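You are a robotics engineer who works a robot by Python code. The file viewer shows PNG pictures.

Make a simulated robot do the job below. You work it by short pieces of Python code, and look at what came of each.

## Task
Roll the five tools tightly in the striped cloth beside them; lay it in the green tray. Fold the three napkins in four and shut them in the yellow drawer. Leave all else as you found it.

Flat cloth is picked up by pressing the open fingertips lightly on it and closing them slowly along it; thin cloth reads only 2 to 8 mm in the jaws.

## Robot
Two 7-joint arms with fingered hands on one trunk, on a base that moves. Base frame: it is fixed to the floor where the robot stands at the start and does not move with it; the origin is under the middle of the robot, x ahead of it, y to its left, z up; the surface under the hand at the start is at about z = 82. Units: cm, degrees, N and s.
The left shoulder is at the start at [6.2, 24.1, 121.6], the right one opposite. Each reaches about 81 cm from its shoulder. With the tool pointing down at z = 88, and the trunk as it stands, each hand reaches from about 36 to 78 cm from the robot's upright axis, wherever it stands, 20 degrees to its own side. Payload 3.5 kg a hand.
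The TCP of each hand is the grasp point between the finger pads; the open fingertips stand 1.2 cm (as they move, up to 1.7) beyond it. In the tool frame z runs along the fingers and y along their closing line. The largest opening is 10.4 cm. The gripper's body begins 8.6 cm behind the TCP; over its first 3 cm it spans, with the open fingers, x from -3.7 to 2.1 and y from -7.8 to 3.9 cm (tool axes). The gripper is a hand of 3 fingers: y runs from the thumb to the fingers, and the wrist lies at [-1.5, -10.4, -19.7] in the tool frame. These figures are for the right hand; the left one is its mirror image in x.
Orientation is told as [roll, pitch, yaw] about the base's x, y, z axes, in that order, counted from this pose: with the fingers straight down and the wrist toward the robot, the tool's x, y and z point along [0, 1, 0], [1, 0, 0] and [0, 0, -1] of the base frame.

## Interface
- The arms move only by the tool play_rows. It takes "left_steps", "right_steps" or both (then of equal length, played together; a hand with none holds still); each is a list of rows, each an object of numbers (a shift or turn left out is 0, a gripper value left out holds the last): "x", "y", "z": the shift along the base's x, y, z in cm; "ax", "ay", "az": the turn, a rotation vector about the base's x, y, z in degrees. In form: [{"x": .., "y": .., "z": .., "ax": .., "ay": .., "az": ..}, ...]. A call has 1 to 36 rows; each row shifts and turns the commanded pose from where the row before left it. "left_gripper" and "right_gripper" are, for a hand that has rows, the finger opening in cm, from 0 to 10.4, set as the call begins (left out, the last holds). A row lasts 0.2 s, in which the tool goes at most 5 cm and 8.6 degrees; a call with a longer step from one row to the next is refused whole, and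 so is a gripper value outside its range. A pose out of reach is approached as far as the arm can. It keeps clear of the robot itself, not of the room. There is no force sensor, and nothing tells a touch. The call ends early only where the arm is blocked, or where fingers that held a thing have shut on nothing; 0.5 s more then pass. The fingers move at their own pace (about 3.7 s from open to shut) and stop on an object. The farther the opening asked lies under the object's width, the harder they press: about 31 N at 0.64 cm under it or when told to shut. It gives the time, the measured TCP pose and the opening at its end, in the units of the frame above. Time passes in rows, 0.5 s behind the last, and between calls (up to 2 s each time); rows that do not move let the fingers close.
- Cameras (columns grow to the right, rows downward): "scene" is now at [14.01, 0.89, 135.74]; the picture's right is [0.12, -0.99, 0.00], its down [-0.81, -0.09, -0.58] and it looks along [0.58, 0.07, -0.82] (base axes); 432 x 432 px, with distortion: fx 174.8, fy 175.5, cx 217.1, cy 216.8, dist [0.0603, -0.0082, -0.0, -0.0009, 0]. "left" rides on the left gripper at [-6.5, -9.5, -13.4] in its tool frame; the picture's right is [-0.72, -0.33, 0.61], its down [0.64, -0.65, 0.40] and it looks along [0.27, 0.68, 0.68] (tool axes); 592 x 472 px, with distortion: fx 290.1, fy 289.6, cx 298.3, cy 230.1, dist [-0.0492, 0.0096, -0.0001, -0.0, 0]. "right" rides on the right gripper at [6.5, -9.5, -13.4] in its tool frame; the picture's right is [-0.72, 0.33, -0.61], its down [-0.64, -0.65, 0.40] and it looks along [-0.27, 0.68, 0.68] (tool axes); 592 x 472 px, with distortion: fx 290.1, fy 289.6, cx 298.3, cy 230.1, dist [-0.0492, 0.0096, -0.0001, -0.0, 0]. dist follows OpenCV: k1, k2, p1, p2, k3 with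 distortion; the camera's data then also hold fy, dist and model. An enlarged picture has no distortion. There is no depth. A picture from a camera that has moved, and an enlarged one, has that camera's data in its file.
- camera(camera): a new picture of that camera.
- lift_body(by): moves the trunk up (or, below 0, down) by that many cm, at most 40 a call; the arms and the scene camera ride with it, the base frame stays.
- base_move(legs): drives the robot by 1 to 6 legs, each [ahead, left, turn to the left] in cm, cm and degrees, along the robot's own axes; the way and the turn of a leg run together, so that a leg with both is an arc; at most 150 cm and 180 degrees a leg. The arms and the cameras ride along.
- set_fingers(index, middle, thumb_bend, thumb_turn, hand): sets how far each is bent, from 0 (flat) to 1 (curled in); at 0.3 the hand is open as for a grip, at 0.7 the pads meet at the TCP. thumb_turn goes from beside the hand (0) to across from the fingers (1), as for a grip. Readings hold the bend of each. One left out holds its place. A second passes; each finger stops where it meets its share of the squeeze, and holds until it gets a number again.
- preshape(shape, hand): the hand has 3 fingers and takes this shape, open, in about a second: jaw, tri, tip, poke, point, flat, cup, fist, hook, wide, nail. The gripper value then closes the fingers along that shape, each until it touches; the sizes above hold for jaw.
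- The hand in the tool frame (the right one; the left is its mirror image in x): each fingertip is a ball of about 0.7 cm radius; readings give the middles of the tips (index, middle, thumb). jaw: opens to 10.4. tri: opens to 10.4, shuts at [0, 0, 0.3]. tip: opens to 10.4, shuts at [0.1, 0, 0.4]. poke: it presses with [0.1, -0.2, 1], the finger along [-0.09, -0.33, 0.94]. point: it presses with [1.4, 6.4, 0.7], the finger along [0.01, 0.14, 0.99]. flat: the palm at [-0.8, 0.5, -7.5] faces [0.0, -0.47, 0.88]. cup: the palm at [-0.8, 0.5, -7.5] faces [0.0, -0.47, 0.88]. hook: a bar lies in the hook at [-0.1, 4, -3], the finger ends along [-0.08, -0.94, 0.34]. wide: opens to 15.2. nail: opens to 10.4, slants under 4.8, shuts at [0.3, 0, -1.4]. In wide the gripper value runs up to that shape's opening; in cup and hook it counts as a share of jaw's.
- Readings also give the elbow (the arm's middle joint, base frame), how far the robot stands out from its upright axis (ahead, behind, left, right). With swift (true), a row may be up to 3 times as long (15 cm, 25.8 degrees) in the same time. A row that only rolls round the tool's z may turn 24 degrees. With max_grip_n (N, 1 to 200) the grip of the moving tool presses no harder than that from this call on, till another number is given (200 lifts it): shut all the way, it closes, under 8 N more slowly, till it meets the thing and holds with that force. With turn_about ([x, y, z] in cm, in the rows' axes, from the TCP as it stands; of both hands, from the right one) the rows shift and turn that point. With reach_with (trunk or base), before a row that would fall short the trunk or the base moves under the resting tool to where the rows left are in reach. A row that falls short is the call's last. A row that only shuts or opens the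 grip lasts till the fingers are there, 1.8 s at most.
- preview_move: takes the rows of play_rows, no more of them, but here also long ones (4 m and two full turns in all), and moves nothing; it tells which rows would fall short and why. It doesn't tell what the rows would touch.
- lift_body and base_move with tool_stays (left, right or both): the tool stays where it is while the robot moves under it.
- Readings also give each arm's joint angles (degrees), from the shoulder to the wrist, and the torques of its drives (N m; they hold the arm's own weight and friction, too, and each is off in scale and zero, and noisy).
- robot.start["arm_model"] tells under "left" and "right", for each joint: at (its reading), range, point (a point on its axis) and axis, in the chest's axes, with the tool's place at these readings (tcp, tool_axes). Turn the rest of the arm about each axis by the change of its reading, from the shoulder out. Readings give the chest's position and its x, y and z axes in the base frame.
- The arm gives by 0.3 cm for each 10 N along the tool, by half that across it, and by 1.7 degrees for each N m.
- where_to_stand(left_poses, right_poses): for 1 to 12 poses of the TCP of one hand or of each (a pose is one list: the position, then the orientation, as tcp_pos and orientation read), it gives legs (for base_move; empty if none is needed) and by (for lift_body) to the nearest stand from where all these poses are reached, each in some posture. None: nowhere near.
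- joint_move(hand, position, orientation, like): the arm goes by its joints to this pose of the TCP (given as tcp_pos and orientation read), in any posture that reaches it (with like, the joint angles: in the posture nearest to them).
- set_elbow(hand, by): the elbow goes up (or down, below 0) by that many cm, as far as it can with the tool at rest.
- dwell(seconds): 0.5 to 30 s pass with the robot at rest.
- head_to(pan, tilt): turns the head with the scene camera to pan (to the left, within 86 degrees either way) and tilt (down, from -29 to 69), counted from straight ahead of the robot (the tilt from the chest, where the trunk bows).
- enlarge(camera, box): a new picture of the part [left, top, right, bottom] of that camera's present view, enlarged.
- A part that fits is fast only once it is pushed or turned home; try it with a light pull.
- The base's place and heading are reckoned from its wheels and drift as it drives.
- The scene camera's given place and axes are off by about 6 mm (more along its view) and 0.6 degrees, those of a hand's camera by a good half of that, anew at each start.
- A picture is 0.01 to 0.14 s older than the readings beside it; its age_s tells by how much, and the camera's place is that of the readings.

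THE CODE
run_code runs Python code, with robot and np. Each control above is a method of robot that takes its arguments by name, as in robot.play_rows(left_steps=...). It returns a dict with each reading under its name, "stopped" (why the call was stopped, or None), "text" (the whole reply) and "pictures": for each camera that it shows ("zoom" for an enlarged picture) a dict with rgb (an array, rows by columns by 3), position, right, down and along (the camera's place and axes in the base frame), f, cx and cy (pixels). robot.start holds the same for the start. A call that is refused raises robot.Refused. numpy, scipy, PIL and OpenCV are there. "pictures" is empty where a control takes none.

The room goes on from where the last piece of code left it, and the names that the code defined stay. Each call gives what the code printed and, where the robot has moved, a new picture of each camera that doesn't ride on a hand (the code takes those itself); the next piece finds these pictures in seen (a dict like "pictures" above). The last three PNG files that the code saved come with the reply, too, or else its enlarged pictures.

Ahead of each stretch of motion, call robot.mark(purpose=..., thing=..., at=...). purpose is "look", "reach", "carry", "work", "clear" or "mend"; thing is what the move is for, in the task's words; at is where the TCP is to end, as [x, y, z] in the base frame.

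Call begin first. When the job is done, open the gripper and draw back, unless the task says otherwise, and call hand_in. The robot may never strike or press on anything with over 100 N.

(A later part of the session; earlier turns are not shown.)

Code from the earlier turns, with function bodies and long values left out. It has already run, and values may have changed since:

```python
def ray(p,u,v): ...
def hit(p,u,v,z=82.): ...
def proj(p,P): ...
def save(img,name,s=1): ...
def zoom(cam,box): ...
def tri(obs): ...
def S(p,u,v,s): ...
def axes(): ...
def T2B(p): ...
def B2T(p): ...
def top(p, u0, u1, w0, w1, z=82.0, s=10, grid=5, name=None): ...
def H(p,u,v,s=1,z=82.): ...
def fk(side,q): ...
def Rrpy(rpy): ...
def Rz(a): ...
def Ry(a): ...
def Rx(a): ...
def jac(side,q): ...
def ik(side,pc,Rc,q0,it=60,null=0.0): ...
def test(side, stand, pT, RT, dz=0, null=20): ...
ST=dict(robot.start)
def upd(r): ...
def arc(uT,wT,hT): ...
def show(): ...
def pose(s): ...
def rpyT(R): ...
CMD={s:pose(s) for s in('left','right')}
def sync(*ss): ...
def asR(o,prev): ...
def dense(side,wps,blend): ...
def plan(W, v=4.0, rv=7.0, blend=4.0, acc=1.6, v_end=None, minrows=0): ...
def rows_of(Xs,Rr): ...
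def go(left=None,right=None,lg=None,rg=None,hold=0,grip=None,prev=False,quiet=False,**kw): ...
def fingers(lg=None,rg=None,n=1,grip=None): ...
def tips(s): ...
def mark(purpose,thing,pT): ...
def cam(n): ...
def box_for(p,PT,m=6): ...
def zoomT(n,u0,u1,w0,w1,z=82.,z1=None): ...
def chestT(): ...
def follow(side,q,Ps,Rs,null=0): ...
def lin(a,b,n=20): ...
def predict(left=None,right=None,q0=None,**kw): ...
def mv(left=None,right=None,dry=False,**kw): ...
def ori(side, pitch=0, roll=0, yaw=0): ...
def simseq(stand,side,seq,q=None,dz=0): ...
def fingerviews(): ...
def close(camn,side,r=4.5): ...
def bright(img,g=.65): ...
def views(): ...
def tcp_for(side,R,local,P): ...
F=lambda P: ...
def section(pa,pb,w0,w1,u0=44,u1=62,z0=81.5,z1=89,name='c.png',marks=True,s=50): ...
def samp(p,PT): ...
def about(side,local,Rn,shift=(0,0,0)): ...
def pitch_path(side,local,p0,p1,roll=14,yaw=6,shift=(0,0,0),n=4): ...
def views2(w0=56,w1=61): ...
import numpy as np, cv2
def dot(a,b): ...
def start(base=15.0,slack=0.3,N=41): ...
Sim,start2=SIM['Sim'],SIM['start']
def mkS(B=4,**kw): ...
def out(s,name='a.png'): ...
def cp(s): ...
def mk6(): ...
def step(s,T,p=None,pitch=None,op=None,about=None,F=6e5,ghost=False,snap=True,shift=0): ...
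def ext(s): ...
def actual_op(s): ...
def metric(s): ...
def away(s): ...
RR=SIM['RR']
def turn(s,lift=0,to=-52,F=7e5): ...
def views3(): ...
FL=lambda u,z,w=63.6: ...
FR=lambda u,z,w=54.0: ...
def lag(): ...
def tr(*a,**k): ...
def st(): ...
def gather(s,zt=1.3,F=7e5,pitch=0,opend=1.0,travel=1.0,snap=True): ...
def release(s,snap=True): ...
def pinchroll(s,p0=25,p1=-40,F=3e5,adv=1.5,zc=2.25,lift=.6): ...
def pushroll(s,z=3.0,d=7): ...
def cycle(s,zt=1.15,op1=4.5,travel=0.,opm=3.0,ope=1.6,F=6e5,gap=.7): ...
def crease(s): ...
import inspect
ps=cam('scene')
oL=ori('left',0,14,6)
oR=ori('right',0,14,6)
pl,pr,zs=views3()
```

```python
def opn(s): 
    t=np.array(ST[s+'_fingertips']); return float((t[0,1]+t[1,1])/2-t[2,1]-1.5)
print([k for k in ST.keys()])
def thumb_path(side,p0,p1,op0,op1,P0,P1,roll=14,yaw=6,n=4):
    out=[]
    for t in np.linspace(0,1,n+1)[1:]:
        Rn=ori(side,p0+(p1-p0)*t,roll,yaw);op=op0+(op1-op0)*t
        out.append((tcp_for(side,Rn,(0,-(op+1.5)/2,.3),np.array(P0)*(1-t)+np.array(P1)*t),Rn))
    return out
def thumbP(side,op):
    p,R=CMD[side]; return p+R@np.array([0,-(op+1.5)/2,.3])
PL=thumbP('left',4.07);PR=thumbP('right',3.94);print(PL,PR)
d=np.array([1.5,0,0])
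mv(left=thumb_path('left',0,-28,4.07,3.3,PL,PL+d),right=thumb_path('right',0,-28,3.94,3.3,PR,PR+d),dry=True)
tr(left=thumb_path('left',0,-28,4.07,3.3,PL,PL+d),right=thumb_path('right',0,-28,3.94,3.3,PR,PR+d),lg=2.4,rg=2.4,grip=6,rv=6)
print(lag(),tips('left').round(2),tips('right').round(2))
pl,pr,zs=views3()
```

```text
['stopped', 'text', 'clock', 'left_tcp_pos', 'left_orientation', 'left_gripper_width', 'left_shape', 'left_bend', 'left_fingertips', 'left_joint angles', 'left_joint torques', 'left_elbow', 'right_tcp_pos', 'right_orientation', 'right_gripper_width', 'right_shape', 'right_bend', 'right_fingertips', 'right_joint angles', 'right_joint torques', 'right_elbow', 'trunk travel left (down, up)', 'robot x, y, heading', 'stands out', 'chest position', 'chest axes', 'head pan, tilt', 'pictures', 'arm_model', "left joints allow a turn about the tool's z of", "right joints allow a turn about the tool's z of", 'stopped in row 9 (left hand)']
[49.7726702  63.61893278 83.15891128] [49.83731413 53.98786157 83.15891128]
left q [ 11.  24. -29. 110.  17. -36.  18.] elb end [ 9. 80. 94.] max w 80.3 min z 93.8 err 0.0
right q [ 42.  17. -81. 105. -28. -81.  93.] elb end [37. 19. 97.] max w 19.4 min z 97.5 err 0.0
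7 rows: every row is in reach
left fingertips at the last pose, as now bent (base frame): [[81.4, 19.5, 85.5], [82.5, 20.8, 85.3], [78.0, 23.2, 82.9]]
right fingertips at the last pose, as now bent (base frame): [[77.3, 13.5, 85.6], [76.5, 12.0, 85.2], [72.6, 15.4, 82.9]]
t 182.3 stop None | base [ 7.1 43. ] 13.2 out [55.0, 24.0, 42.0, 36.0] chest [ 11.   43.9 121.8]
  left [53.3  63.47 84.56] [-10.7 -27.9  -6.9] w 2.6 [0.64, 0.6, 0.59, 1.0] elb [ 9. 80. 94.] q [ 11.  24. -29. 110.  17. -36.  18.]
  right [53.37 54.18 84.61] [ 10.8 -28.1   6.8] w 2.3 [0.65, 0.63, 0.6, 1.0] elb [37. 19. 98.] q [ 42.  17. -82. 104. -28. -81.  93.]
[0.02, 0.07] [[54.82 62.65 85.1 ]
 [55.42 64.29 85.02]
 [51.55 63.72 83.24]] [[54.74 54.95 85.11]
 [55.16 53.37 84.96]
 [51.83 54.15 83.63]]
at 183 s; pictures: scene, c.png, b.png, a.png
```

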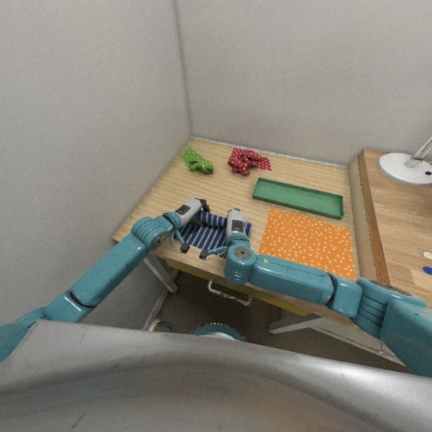

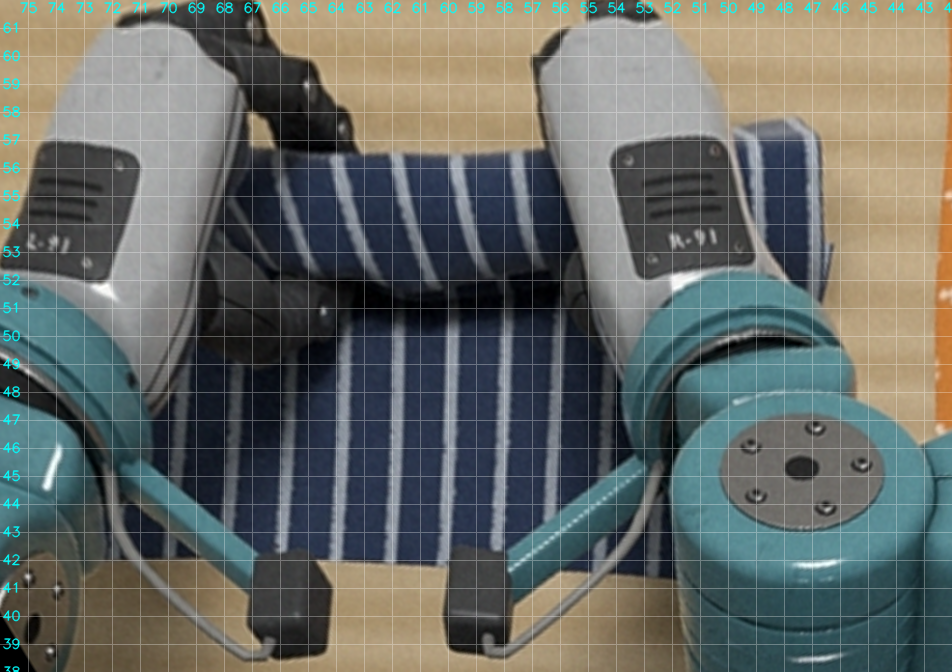

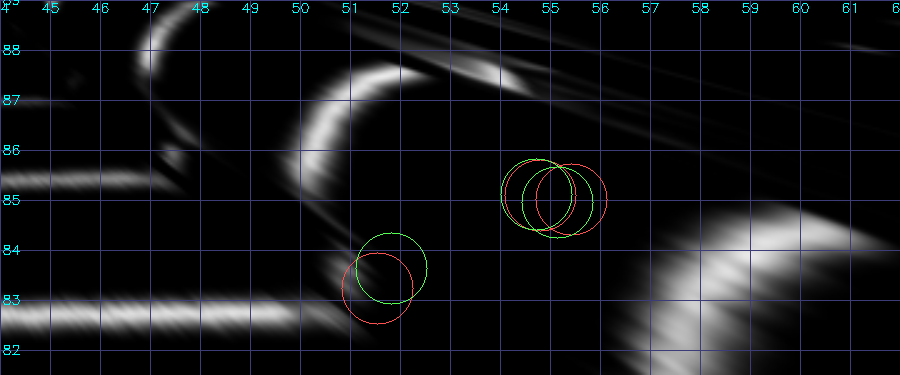

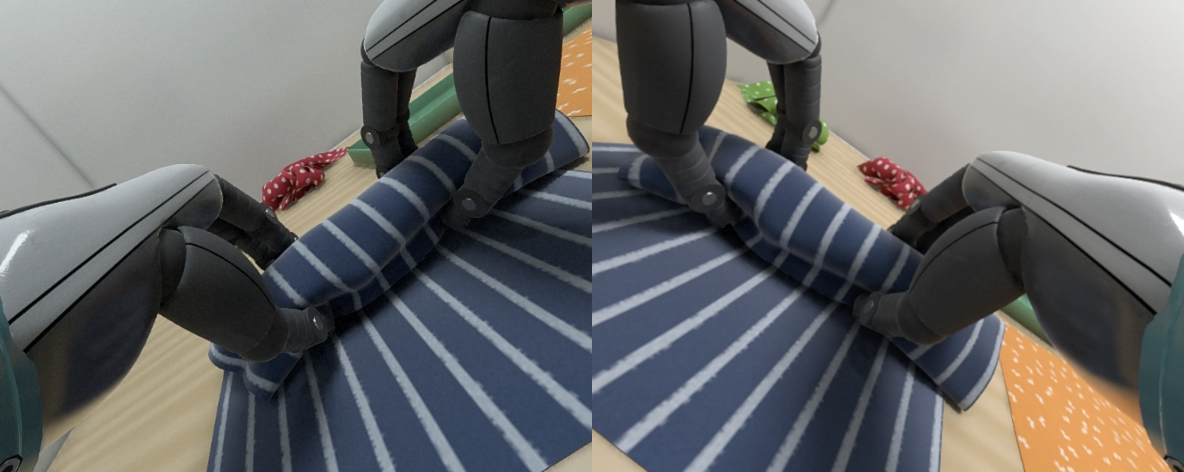

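```python
PL=thumbP('left',2.6);PR=thumbP('right',2.3);print(PL,PR)
PL1=np.array([PL[0]+1.0,PL[1],83.1]);PR1=np.array([PL[0]+.7,PR[1],83.0])
a=thumb_path('left',-28,-52,2.6,2.0,PL,PL1);b=thumb_path('right',-28,-52,2.3,1.8,PR,PR1)
mv(left=a,right=b,dry=True)
tr(left=a,right=b,lg=1.6,rg=1.6,grip=6,rv=6)
print(lag(),tips('left').round(2),tips('right').round(2))
pl,pr,zs=views3()
```

```text
[51.58000895 63.58234782 83.32232619] [51.77636948 54.0401258  83.39236116]
left q [  3.  20. -26. 100.   7.   2.  13.] elb end [ 6. 77. 93.] max w 79.5 min z 92.8 err 0.0
right q [ 39.  14. -92.  92. -58. -84. 105.] elb end [35. 20. 96.] max w 20.1 min z 96.1 err 0.0
6 rows: every row is in reach
left fingertips at the last pose, as now bent (base frame): [[80.5, 20.3, 85.6], [81.9, 21.3, 85.9], [79.4, 22.3, 82.9]]
right fingertips at the last pose, as now bent (base frame): [[75.8, 14.3, 85.4], [75.3, 12.6, 85.5], [73.6, 14.6, 82.9]]
t 184.5 stop None | base [ 7.1 43. ] 13.2 out [53.0, 24.0, 40.0, 34.0] chest [ 11.   43.8 121.8]
  left [53.46 63.46 84.64] [ -6.4 -51.6  -9.8] w 1.72 [0.65, 0.65, 0.62, 1.0] elb [ 6. 77. 93.] q [  3.  21. -26. 100.   8.   2.  12.]
  right [53.11 54.14 84.55] [  6.8 -51.7   9.2] w 1.46 [0.64, 0.65, 0.62, 1.0] elb [35. 20. 96.] q [ 39.  14. -92.  92. -58. -84. 105.]
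[-0.02, 0.07] [[54.37 62.63 85.48]
 [54.84 64.38 85.48]
 [52.6  63.62 83.04]] [[54.21 54.99 85.33]
 [54.54 53.29 85.33]
 [52.06 53.99 82.76]]
at 185 s; pictures: scene, c.png, b.png, a.png
```

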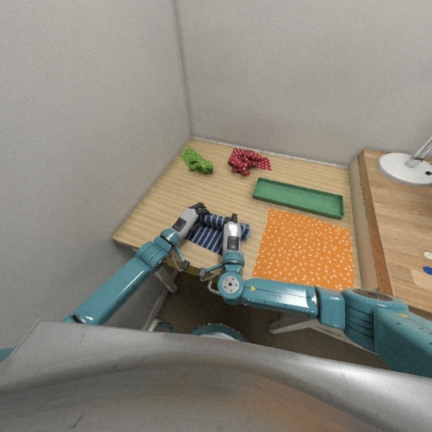

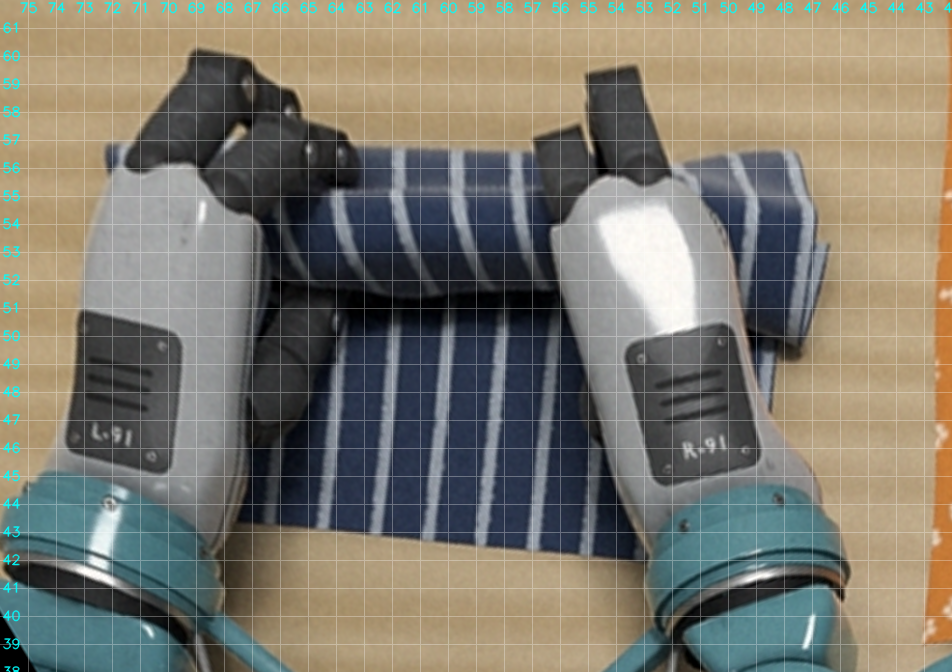

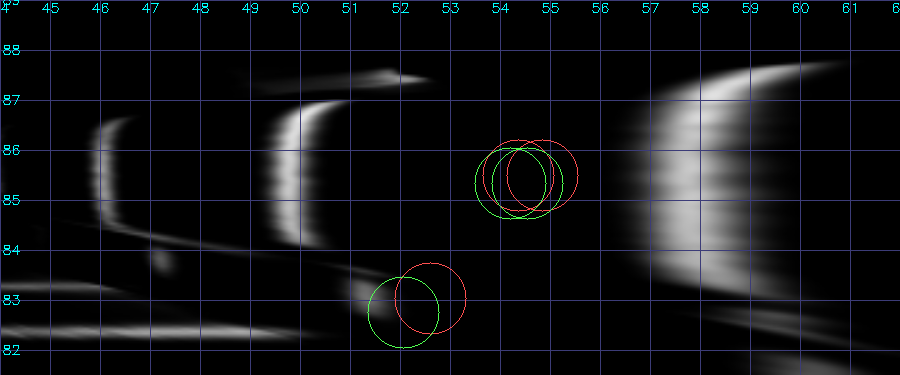

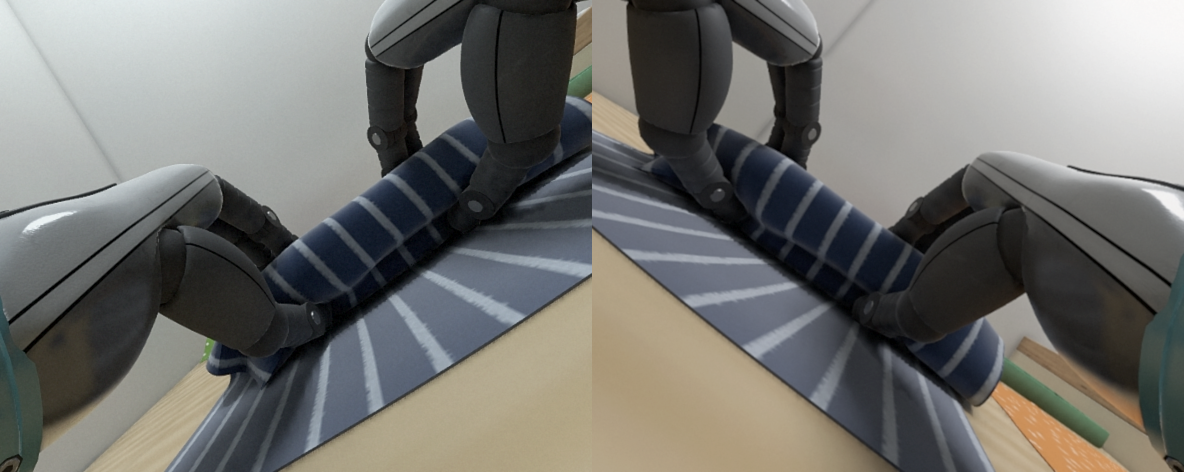

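```python
import linecache
ks=[k for k in linecache.cache if k.startswith('code')]
ks.sort(key=lambda k:int(k[4:]))
print(ks[-15:])
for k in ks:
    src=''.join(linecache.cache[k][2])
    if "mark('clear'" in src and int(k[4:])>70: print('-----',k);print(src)
```

```text
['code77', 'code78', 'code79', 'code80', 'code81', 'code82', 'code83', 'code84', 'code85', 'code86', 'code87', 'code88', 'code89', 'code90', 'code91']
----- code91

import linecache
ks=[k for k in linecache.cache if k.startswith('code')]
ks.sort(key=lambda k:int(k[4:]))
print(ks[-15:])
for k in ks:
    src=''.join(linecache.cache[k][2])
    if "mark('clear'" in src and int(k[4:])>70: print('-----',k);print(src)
at 185 s; pictures: none, as the robot has not moved
```

```python
pL=CMD['left'][0].copy();pR=CMD['right'][0].copy()
oL1=Rz(12)@ori('left',-52,14,6)
L=[(pL+[0,4.6,0.03],None),(pL+[-.3,5.8,.3],None),(pL+[-.8,9.2,.5],oL1)]
R=[(pR+[0,-4.8,0.1],None),(pR+[-.2,-6,.35],None),(pR+[-.6,-9.6,.6],None)]
mv(L,R,dry=True,v=1.6,acc=.8,blend=1)
mark('clear','striped cloth roll',L[-1][0])
fingers(lg=2.4,rg=2.15,n=1)
tr(L,R,v=1.6,acc=.8,blend=1)
pl=cam('left');pr=cam('right');zs=zoomT('scene',42,62,44,75,z1=88)
save(bright(zs['rgb'],.8),'c.png',2);save(np.hstack([bright(pl['rgb'],.8),bright(pr['rgb'],.8)]),'a.png')
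```

```text
left q [ -3.  19. -13. 103.   8.   1.  11.] elb end [ 3. 76. 93.] max w 81.3 min z 92.8 err 0.0
right q [ 37.  32. -94. 108. -61. -85. 108.] elb end [35. 11. 98.] max w 20.1 min z 96.1 err 0.0
8 rows: every row is in reach
left fingertips at the last pose, as now bent (base frame): [[85.3, 28.5, 86.0], [86.3, 29.9, 86.0], [84.0, 30.1, 83.6]]
right fingertips at the last pose, as now bent (base frame): [[69.9, 6.7, 85.9], [69.2, 5.1, 85.9], [67.7, 7.1, 83.4]]
t 187.8 stop None | base [ 7.1 43. ] 13.2 out [55.0, 24.0, 40.0, 43.0] chest [ 11.   43.9 121.9]
  left [52.67 72.77 85.11] [ -6.9 -51.5   2.5] w 2.45 [0.61, 0.61, 0.6, 1.0] elb [ 3. 76. 93.] q [ -3.  19. -13. 102.   8.   1.  12.]
  right [52.53 44.57 85.11] [  6.8 -51.6   9.3] w 2.12 [0.61, 0.62, 0.61, 1.0] elb [35. 11. 98.] q [ 36.  32. -93. 108. -61. -84. 108.]
at 188 s; pictures: scene, c.png, a.png
```

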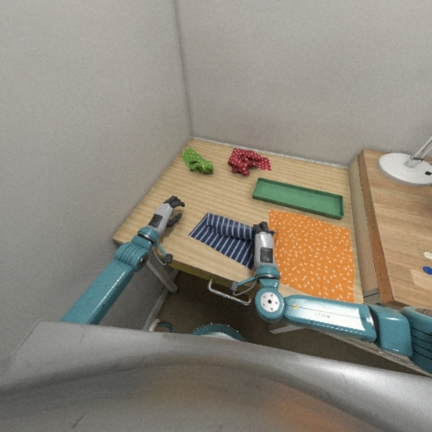

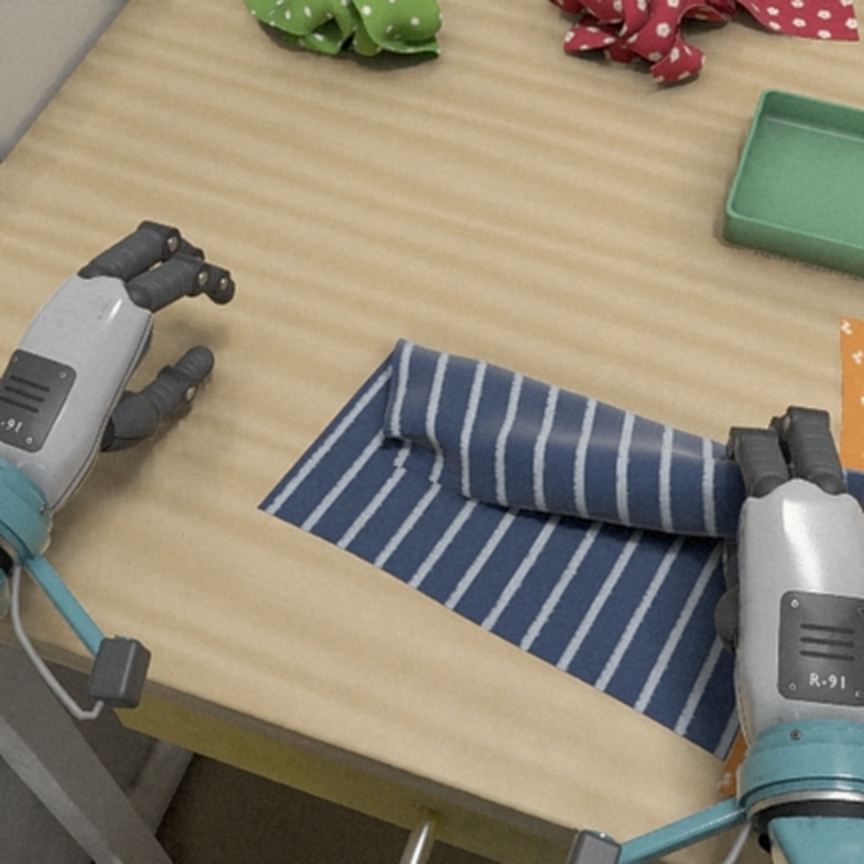

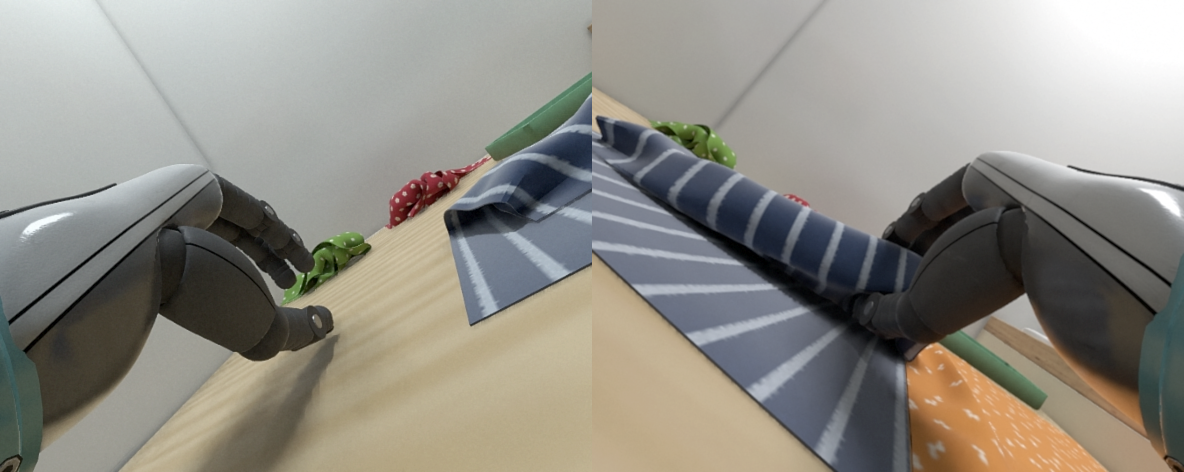

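```python
zs=zoomT('scene',38,62,34,72,z1=88)
top(zs,36,62,34,72,z=83,s=24,grid=1,name='a.png')
z2=zoom('right',[0,60,400,400]);save(bright(z2['rgb'],.7),'b.png',1)
print(tips('right').round(2));print(ST['text'])
```

```text
[[53.79 45.58 86.24]
 [54.24 43.79 86.2 ]
 [51.55 44.45 83.35]]
clock: 187.8
left_tcp_pos: [84.78, 29.7, 85.11]
left_orientation: [-6.9, -51.5, -32.3]
left_gripper_width: 2.45
left_shape: jaw
left_bend: [0.61, 0.61, 0.6, 1.0]
left_fingertips: [[-0.59, 1.9, 0.43], [1.18, 1.89, 0.32], [0.07, -1.95, 0.31]]
left_joint angles: [-3.1, 19.2, -13.1, 102.2, 8.5, 0.9, 11.8]
left_joint torques: [3.5, 1.56, 1.7, 5.64, 0.02, 0.88, 0.12]
left_elbow: [46.1, 60.9, 92.9]
right_tcp_pos: [68.57, 6.62, 85.11]
right_orientation: [6.8, -51.6, -25.5]
right_gripper_width: 2.12
right_shape: jaw
right_bend: [0.61, 0.62, 0.61, 1.0]
right_fingertips: [[0.74, 1.76, 0.5], [-1.1, 1.82, 0.42], [0.0, -1.99, 0.32]]
right_joint angles: [36.4, 31.8, -93.1, 107.8, -61.4, -84.2, 107.7]
right_joint torques: [5.24, 1.66, 3.56, 2.68, -0.7, -0.04, 0.2]
right_elbow: [34.6, -10.7, 97.9]
left joints allow a turn about the tool's z of: [280.0, -20.0]
right joints allow a turn about the tool's z of: [120.0, -300.0]
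trunk travel left (down, up): [-31.3, 44.2]
robot x, y, heading: [30.33, 31.26, -21.6]
stands out: [55.0, 24.0, 40.0, 43.0]
chest position: [34.07, 29.74, 121.87]
chest axes: [[0.9244, -0.3629, -0.1175], [0.3655, 0.9308, -0.0001], [0.1094, -0.0428, 0.9931]]
head pan, tilt: [6.7, 54.6]
at 188 s; pictures: a.png, b.png
```

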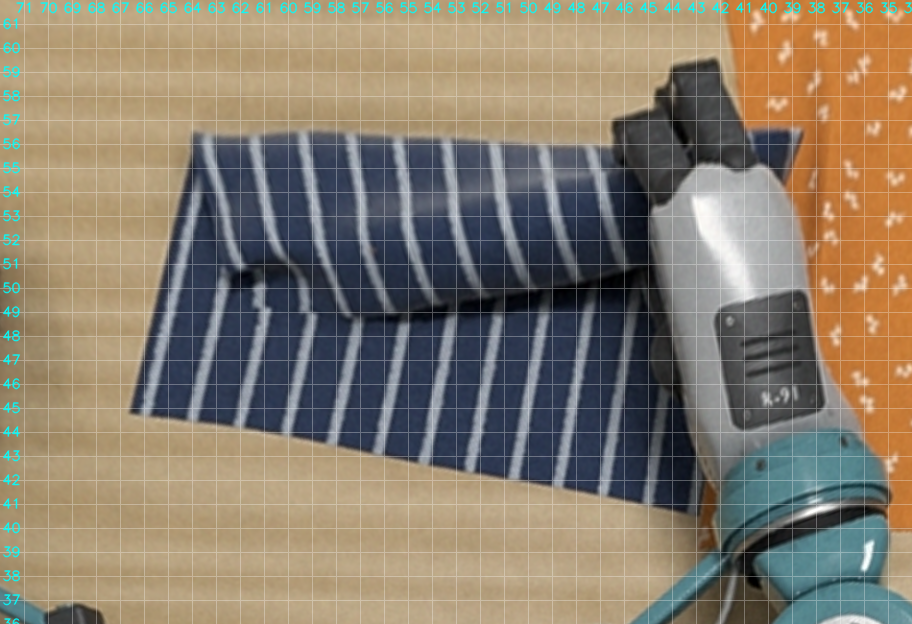

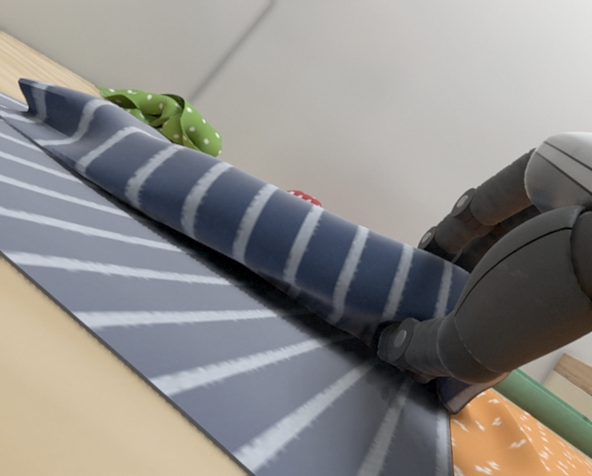

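```python
import time
t0=time.time()
S1=mk6(); step(S1,.3,snap=False); gather(S1,zt=1.2,travel=.3,opend=1.2,snap=False);turn(S1,0);release(S1)
print(metric(S1))
cycle(S1,zt=1.4,op1=3.6,travel=.4,opm=2.4,ope=1.6)
print(metric(S1),time.time()-t0)
out(S1,'a.png')
```

```text
('width', array([6. , 6.4, 6.3, 6.6, 6.5]), 'wind', array([1.11, 1.29, 1.3 , 1.09, 1.03]), 'free', array([6.6, 6.8, 5.8, 5.6, 5.4]))
('width', array([8.8, 6.4, 4.6, 5.9, 7.4]), 'wind', array([1.42, 1.45, 1.33, 1.28, 1.17]), 'free', array([-0.1,  3.8, -1.5,  4.5,  2.6])) 11.847784280776978
at 188 s; pictures: a.png
```

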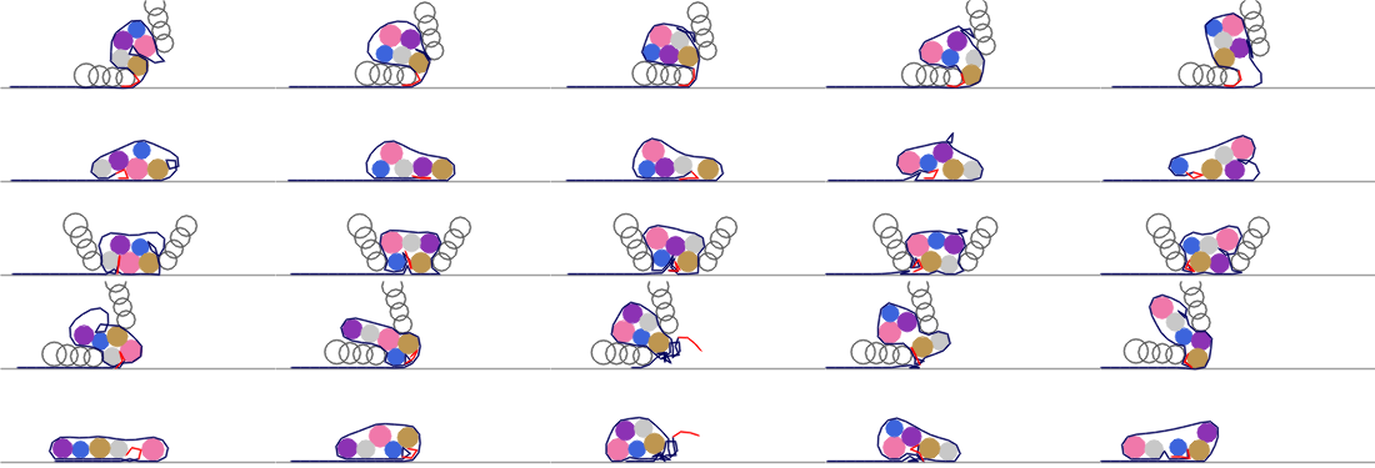

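```python
def pick(s,idx):
    s=cp(s)
    for k,v in list(s.__dict__.items()):
        if isinstance(v,np.ndarray) and v.ndim>=1 and v.shape[0]==5 and k not in('rad',): s.__dict__[k]=v[idx].copy()
    return s
S2=pick(S1,[1,3,1,3,1]); S2.mu_f=np.array([1,1,.7,1.2,1.]);S2.mu_r=np.array([.9,.8,.5,.6,.7]);S2.mu_t=np.array([.8,.6,.4,.5,.6]);S2.mu_c=np.array([.9,.5,.5,.7,.6]);S2.mu_rr=np.array([.55,.6,.3,.4,.4]); away(S2);step(S2,.3,snap=False)
def cyc2(s,p0=25,p1=-30,op1=3.8,ope=3.2,F=6e5,zf=.95):
    a,b=ext(s); b=np.maximum(b,s.x.real.max(1)-.5); op=float((b-a).max()+1.6)
    # fingers low behind the roll
    loc=((op+1.5)/2-.35j)*np.exp(-1j*np.radians(p0))
    pf=b+1.1+1j*zf
    s.cur=(pf-loc+6j,p0,op); step(s,.4,p=pf-loc,snap=False)
    step(s,1.0,op=op1,about='finger',shift=-(op-op1)*.5,F=F)
    step(s,.5,pitch=0,about='finger',shift=0,F=F,snap=False) if False else None
    # rotate about the centre, lift a little
    o=float(np.median(actual_op(s))); 
    locT=lambda a,o:(-(o+1.5)/2-.3j)*np.exp(-1j*np.radians(a))
    pe=s.cur[0]-2.0; pe=pe.real+1j*(.95-locT(p1,min(o,op1)).imag)
    step(s,1.0,p=pe,pitch=p1,op=ope,F=F)
    step(s,.6,op=ope+3.5,snap=False); step(s,.4,shift=6j,snap=False); away(s); step(s,.3)
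t0=time.time()
s=cp(S2);print(metric(s))
for i in range(3): cyc2(s);print(metric(s))
out(s,'a.png');print(time.time()-t0)
```

```text
('width', array([6.4, 5.9, 6.4, 5.9, 6.4]), 'wind', array([1.45, 1.28, 1.44, 1.28, 1.45]), 'free', array([3.8, 4.5, 3.8, 4.5, 3.8]))
('width', array([4.5, 6. , 4.5, 5.8, 4.5]), 'wind', array([1.44, 1.44, 1.59, 1.34, 1.49]), 'free', array([2.1, 3. , 2.1, 2.8, 2.8]))
('width', array([4. , 5.6, 4.7, 4.1, 4.5]), 'wind', array([1.49, 1.5 , 1.47, 1.42, 1.4 ]), 'free', array([1.6, 1.5, 1.5, 1.8, 1.8]))
('width', array([3.3, 5. , 5. , 4.5, 4.3]), 'wind', array([1.51, 1.63, 1.47, 1.27, 1.45]), 'free', array([ 1.4, -1.9, -0.8, -3.7,  1.9]))
15.26166319847107
at 188 s; pictures: a.png
```

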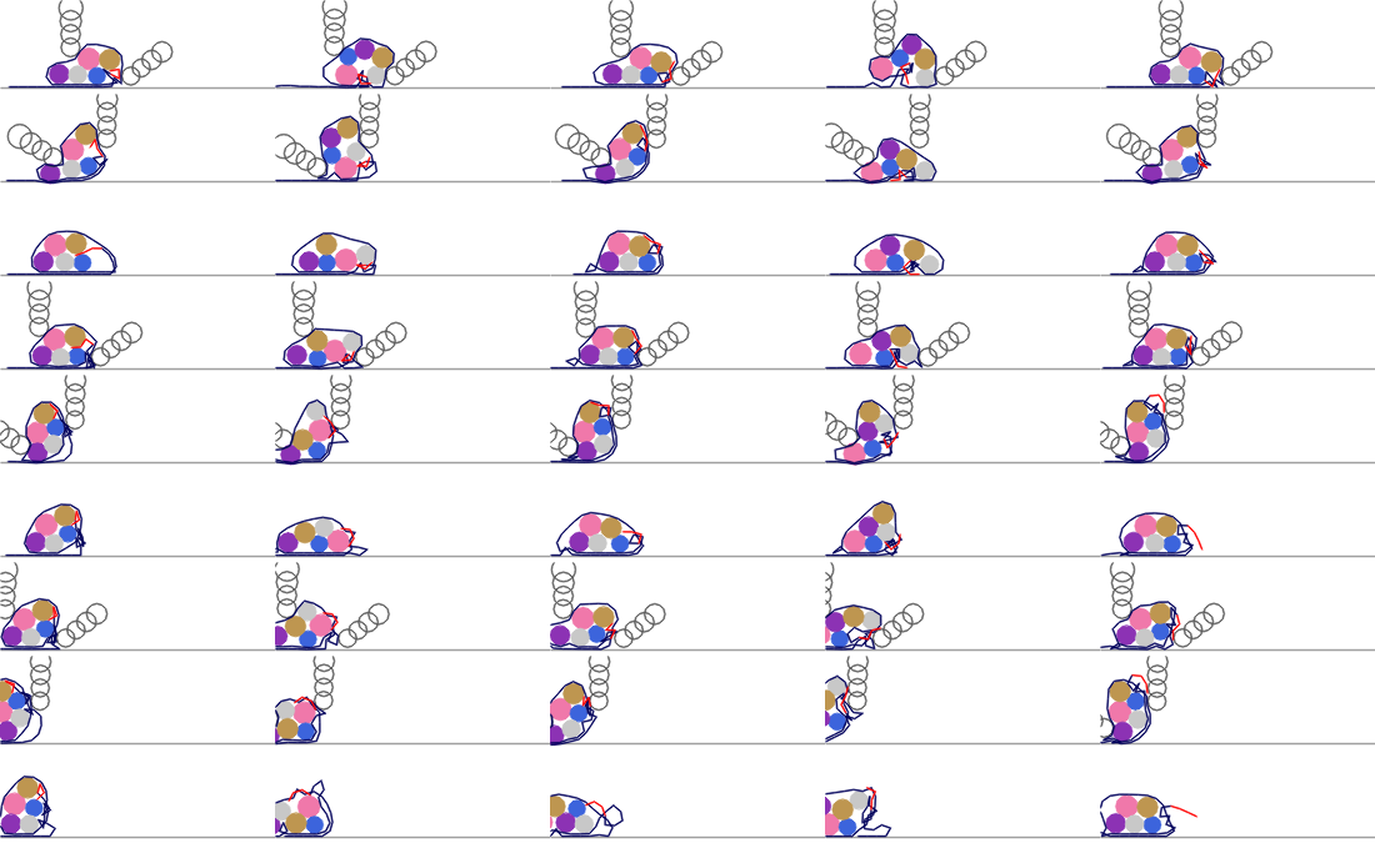

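```python
class Plate(Sim):
    def hand(s,p,pitch,op):
        k=np.arange(8)*1.0-3.5; e=np.exp(-1j*np.radians(pitch))[:,None]
        a=p[:,None]+k*e
        return np.stack([a[:,0::2],a[:,1::2]],1)
def plate(s,Fz=2e5,trav=12,pitch=0,n=24):
    s.__class__=Plate; rad=s.rad.copy(); s.rad=np.r_[RR,np.ones(8)*.9]
    a,b=ext(s); c0=(a+b)/2; z=s.x.imag.max(1)+1.1
    s.cur=(c0+3.0+1j*z,pitch,0.); s.d[:]=0;s.vd[:]=0
    for i in range(n+6):
        f=s.d.imag.sum(1)*2.5e6; dz=np.clip((f-Fz)/5e6*.9,-.15,.15)-.06*(f<1e4)
        step(s,.1,shift=1j*dz-(trav/n if i>=6 else 0),snap=(i%8==5))
    step(s,.3,shift=4j,snap=False); s.__class__=Sim; s.rad=rad; away(s); step(s,.3)
t0=time.time()
s=cp(S2);plate(s);print(metric(s));s2=cp(S2);plate(s2,Fz=.6e5);print(metric(s2));s.fr+=s2.fr
out(s,'b.png');print(time.time()-t0)
```

```text
('width', array([5.9, 7.4, 6.6, 5.7, 4.3]), 'wind', array([1.59, 1.41, 1.49, 1.38, 1.48]), 'free', array([-1.3,  0.6,  0.2, -1.3,  0.8]))
('width', array([6. , 6.8, 5.8, 6.8, 6. ]), 'wind', array([1.53, 1.33, 1.63, 1.41, 1.57]), 'free', array([-0.9,  3.3,  0.4,  1.4, -1.3]))
9.779134750366211
at 188 s; pictures: b.png
```

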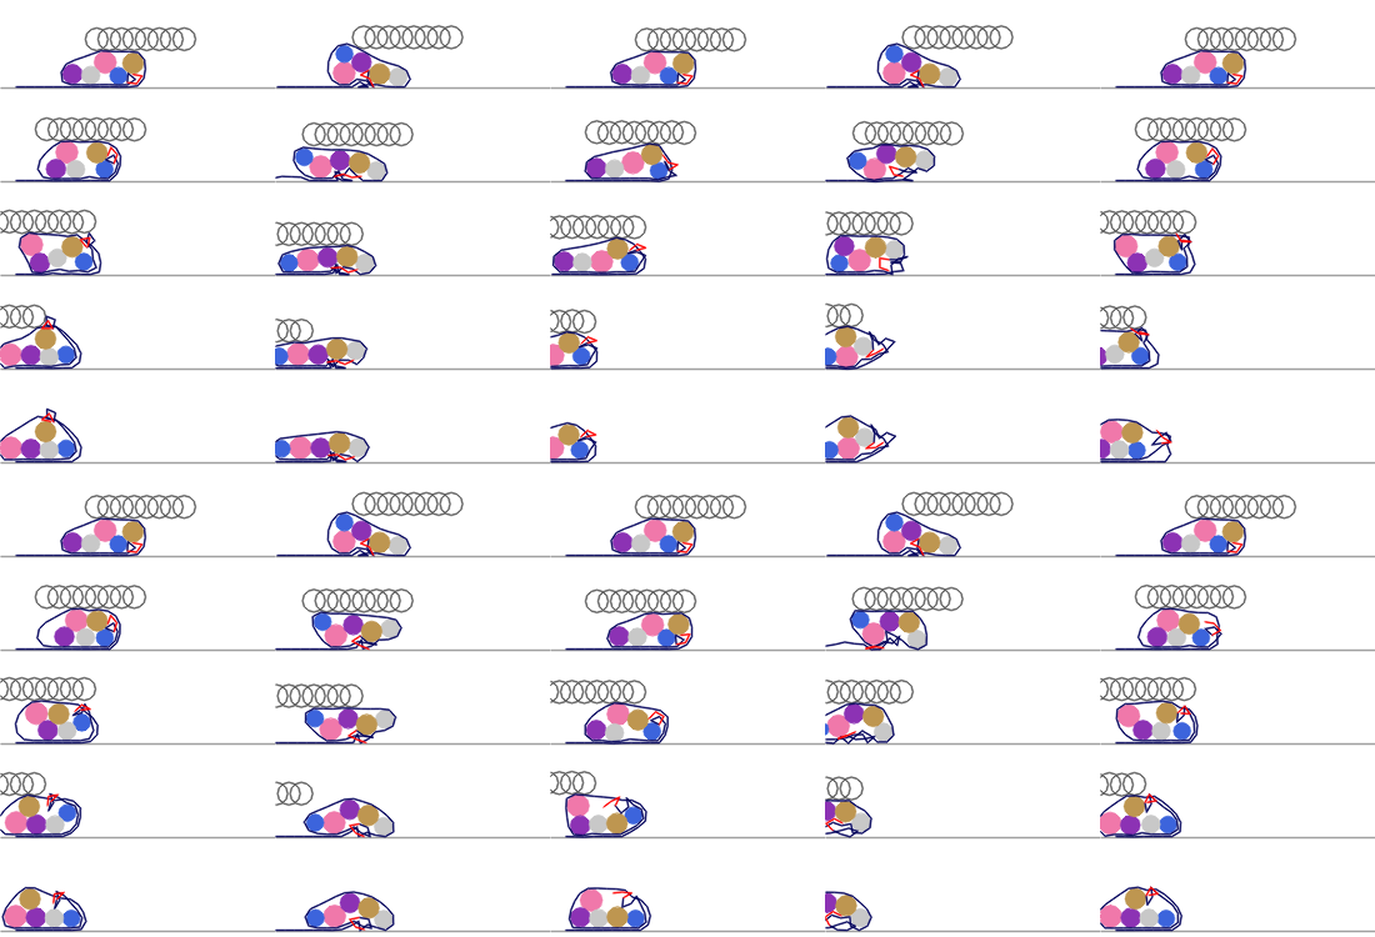

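```python
pL=CMD['left'][0].copy();pR=CMD['right'][0].copy()
oL=ori('left',0,14,6)
L=[(pL+[0,-.3,4.5],Rz(10)@ori('left',-42,14,6)),((53.3,63.2,88.3),oL)]
R=[(pR+[.2,3,0],None),(pR+[.6,8.5,-.1],None)]
mv(L,R,dry=True,v=1.4,acc=.6,blend=2)
mark('mend','striped cloth roll',R[-1][0])
tr(L,R,lg=8.6,v=1.4,rv=6,acc=.6,blend=2,grip=8)
pl=cam('left');pr=cam('right');zs=zoomT('scene',38,62,38,74,z1=88)
top(zs,36,62,36,74,z=83,s=24,grid=1,name='c.png');save(np.hstack([bright(pl['rgb'],.8),bright(pr['rgb'],.8)]),'a.png')
```

```text
left q [ 31.  18. -27. 107.  31. -79.  21.] elb end [19. 79. 96.] max w 80.4 min z 92.8 err 0.0
right q [ 38.  16. -91.  95. -58. -84. 104.] elb end [35. 19. 96.] max w 18.9 min z 96.2 err 0.0
12 rows: every row is in reach
left fingertips at the last pose, as now bent (base frame): [[80.9, 19.7, 88.1], [82.0, 21.0, 87.7], [78.3, 22.8, 88.0]]
right fingertips at the last pose, as now bent (base frame): [[75.5, 13.3, 86.2], [74.8, 11.7, 86.1], [73.1, 13.7, 83.3]]
t 191.4 stop None | base [ 7.1 43. ] 13.2 out [58.0, 24.0, 39.0, 35.0] chest [ 11.   43.8 121.8]
  left [53.29 63.22 88.26] [-14.2   0.   -6. ] w 8.65 [0.37, 0.37, 0.37, 0.98] elb [19. 79. 96.] q [ 31.  18. -27. 107.  31. -79.  21.]
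  right [53.1  53.03 85.05] [  6.7 -51.7   9.3] w 2.0 [0.61, 0.62, 0.62, 1.0] elb [35. 19. 96.] q [ 39.  16. -92.  95. -58. -84. 104.]
at 191 s; pictures: scene, c.png, a.png
```

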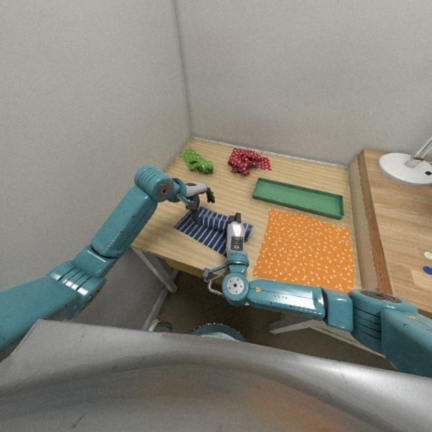

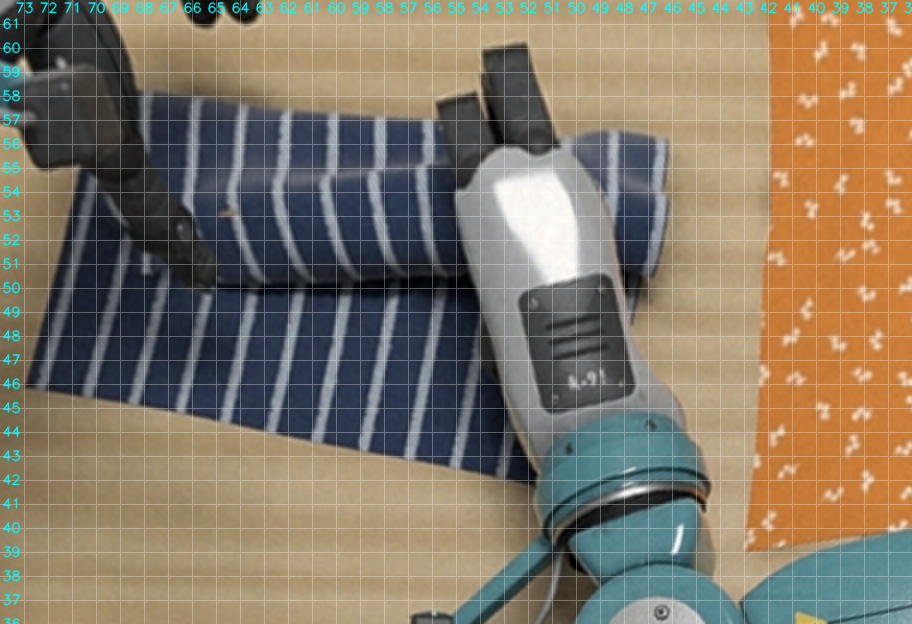

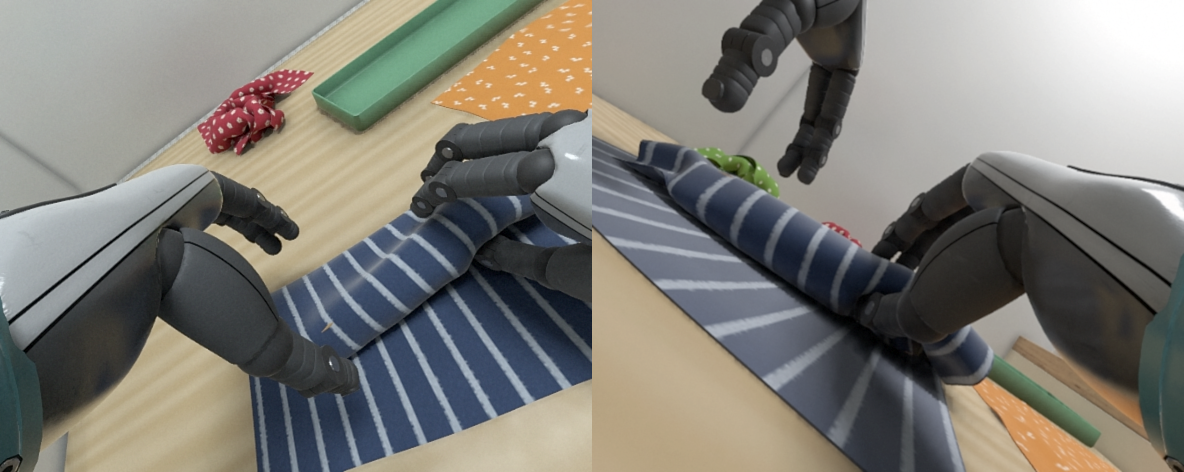

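```python
z1=zoom('left',[220,150,520,420]);save(bright(z1['rgb'],.7),'a.png',1.6)
z2=zoomT('scene',46,60,44,72,z1=87);save(bright(z2['rgb'],.7),'b.png',2)
section(z1,z2,57,63,44,62,name='c.png')
```

```text
at 191 s; pictures: a.png, b.png, c.png
```

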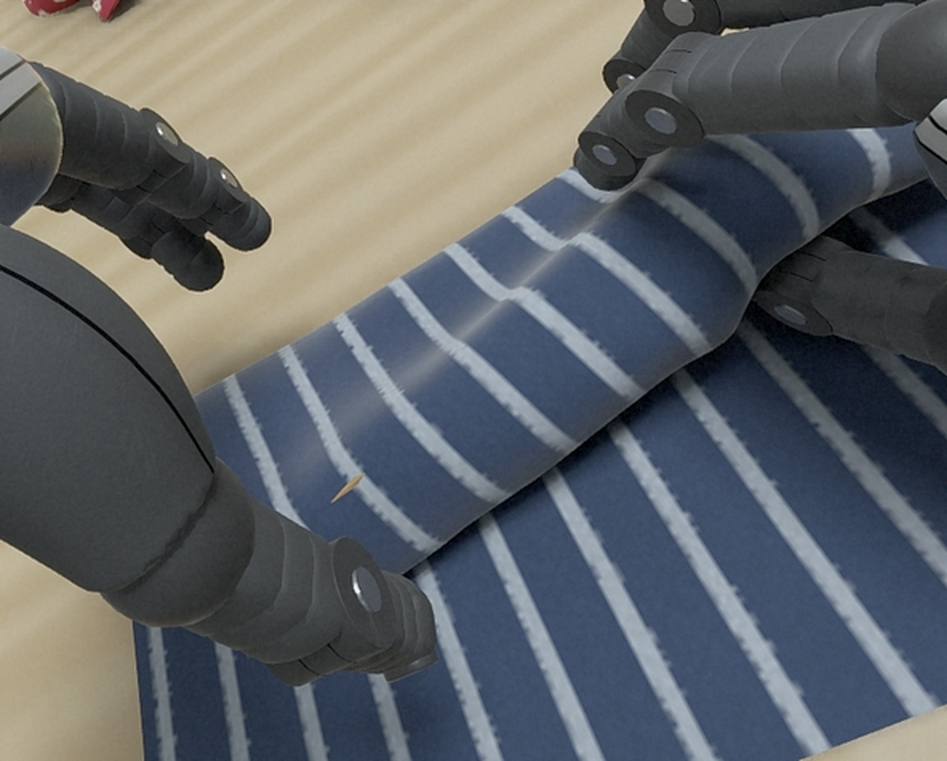

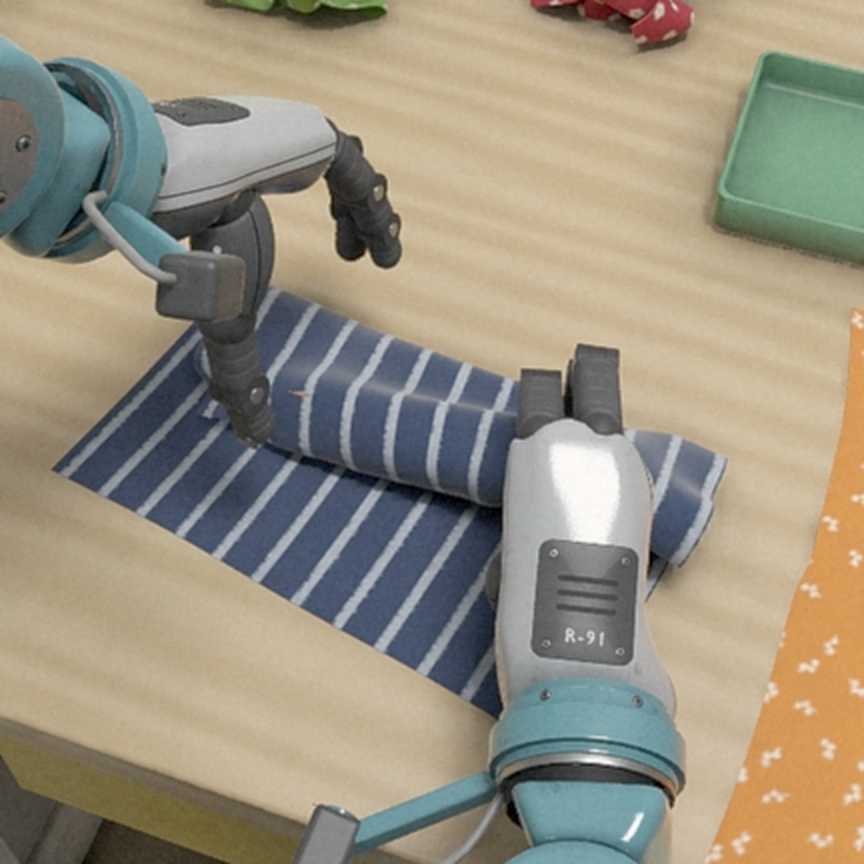

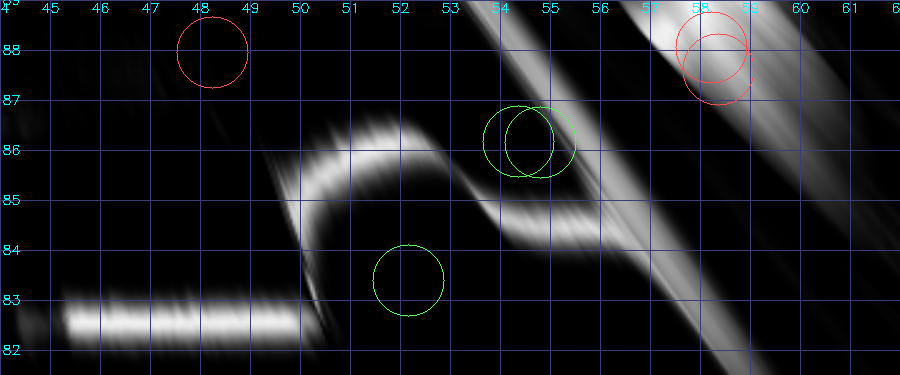

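```python
for sd in('left','right'): print([j['range'] for j in robot.start['arm_model'][sd]['joints']] if 'joints' in robot.start['arm_model'][sd] else robot.start['arm_model'][sd].keys())
for p in (10,20,30):
    print(p); mv(left=[((53,63.2,85),ori('left',p,14,6))],right=[((53,48,90),ori('right',-20,14,6)),((53,54,85),ori('right',p,14,6))][1:],dry=True)
print(S2.bl,S2.l,S2.N,S2.mr,RR)
```

```text
dict_keys(['at', 'range', 'point', 'axis', 'slides', 'tcp', 'tool_axes'])
dict_keys(['at', 'range', 'point', 'axis', 'slides', 'tcp', 'tool_axes'])
10
left q [ 34.  16. -29.  97.  34. -83.  20.] elb end [21. 78. 97.] max w 78.8 min z 96.0 err 0.0
right q [ 48.  16. -63. 100.  22. -84.  78.] elb end [ 40.  20. 100.] max w 20.0 min z 96.3 err 0.0
11 rows: every row is in reach
left fingertips at the last pose, as now bent (base frame): [[82.8, 17.9, 83.9], [83.9, 19.3, 83.4], [75.7, 25.0, 85.6]]
right fingertips at the last pose, as now bent (base frame): [[76.2, 14.0, 84.4], [75.3, 12.4, 84.0], [72.7, 15.0, 85.0]]
20
left q [ 40.  13. -30.  88.  37. -91.  20.] elb end [24. 77. 98.] max w 78.8 min z 96.0 err 0.0
right q [ 50.  14. -59.  94.  33. -85.  74.] elb end [ 41.  21. 101.] max w 20.9 min z 96.3 err 0.0
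13 rows: every row is in reach
left fingertips at the last pose, as now bent (base frame): [[82.6, 18.1, 83.1], [83.6, 19.5, 82.7], [75.9, 24.9, 86.5]]
right fingertips at the last pose, as now bent (base frame): [[76.2, 14.1, 84.1], [75.2, 12.6, 83.8], [72.7, 15.0, 85.4]]
30
left q [ 47.  10. -30.  76.  40. -97.  20.] elb end [ 27.  76. 100.] max w 78.8 min z 96.0 err 0.0
right q [ 52.  12. -55.  86.  43. -87.  70.] elb end [ 41.  22. 102.] max w 22.1 min z 96.3 err 0.0
14 rows: every row is in reach
left fingertips at the last pose, as now bent (base frame): [[82.3, 18.2, 82.4], [83.2, 19.7, 81.9], [76.2, 24.6, 87.3]]
right fingertips at the last pose, as now bent (base frame): [[76.0, 14.2, 83.9], [75.0, 12.7, 83.5], [72.8, 15.0, 85.7]]
[1.2 1.2 1.2 1.2 1.2] 0.75 41 [12. 12. 12. 12. 12.] [0.86 0.66 0.76 0.7  0.8 ]
at 191 s; pictures: scene
```

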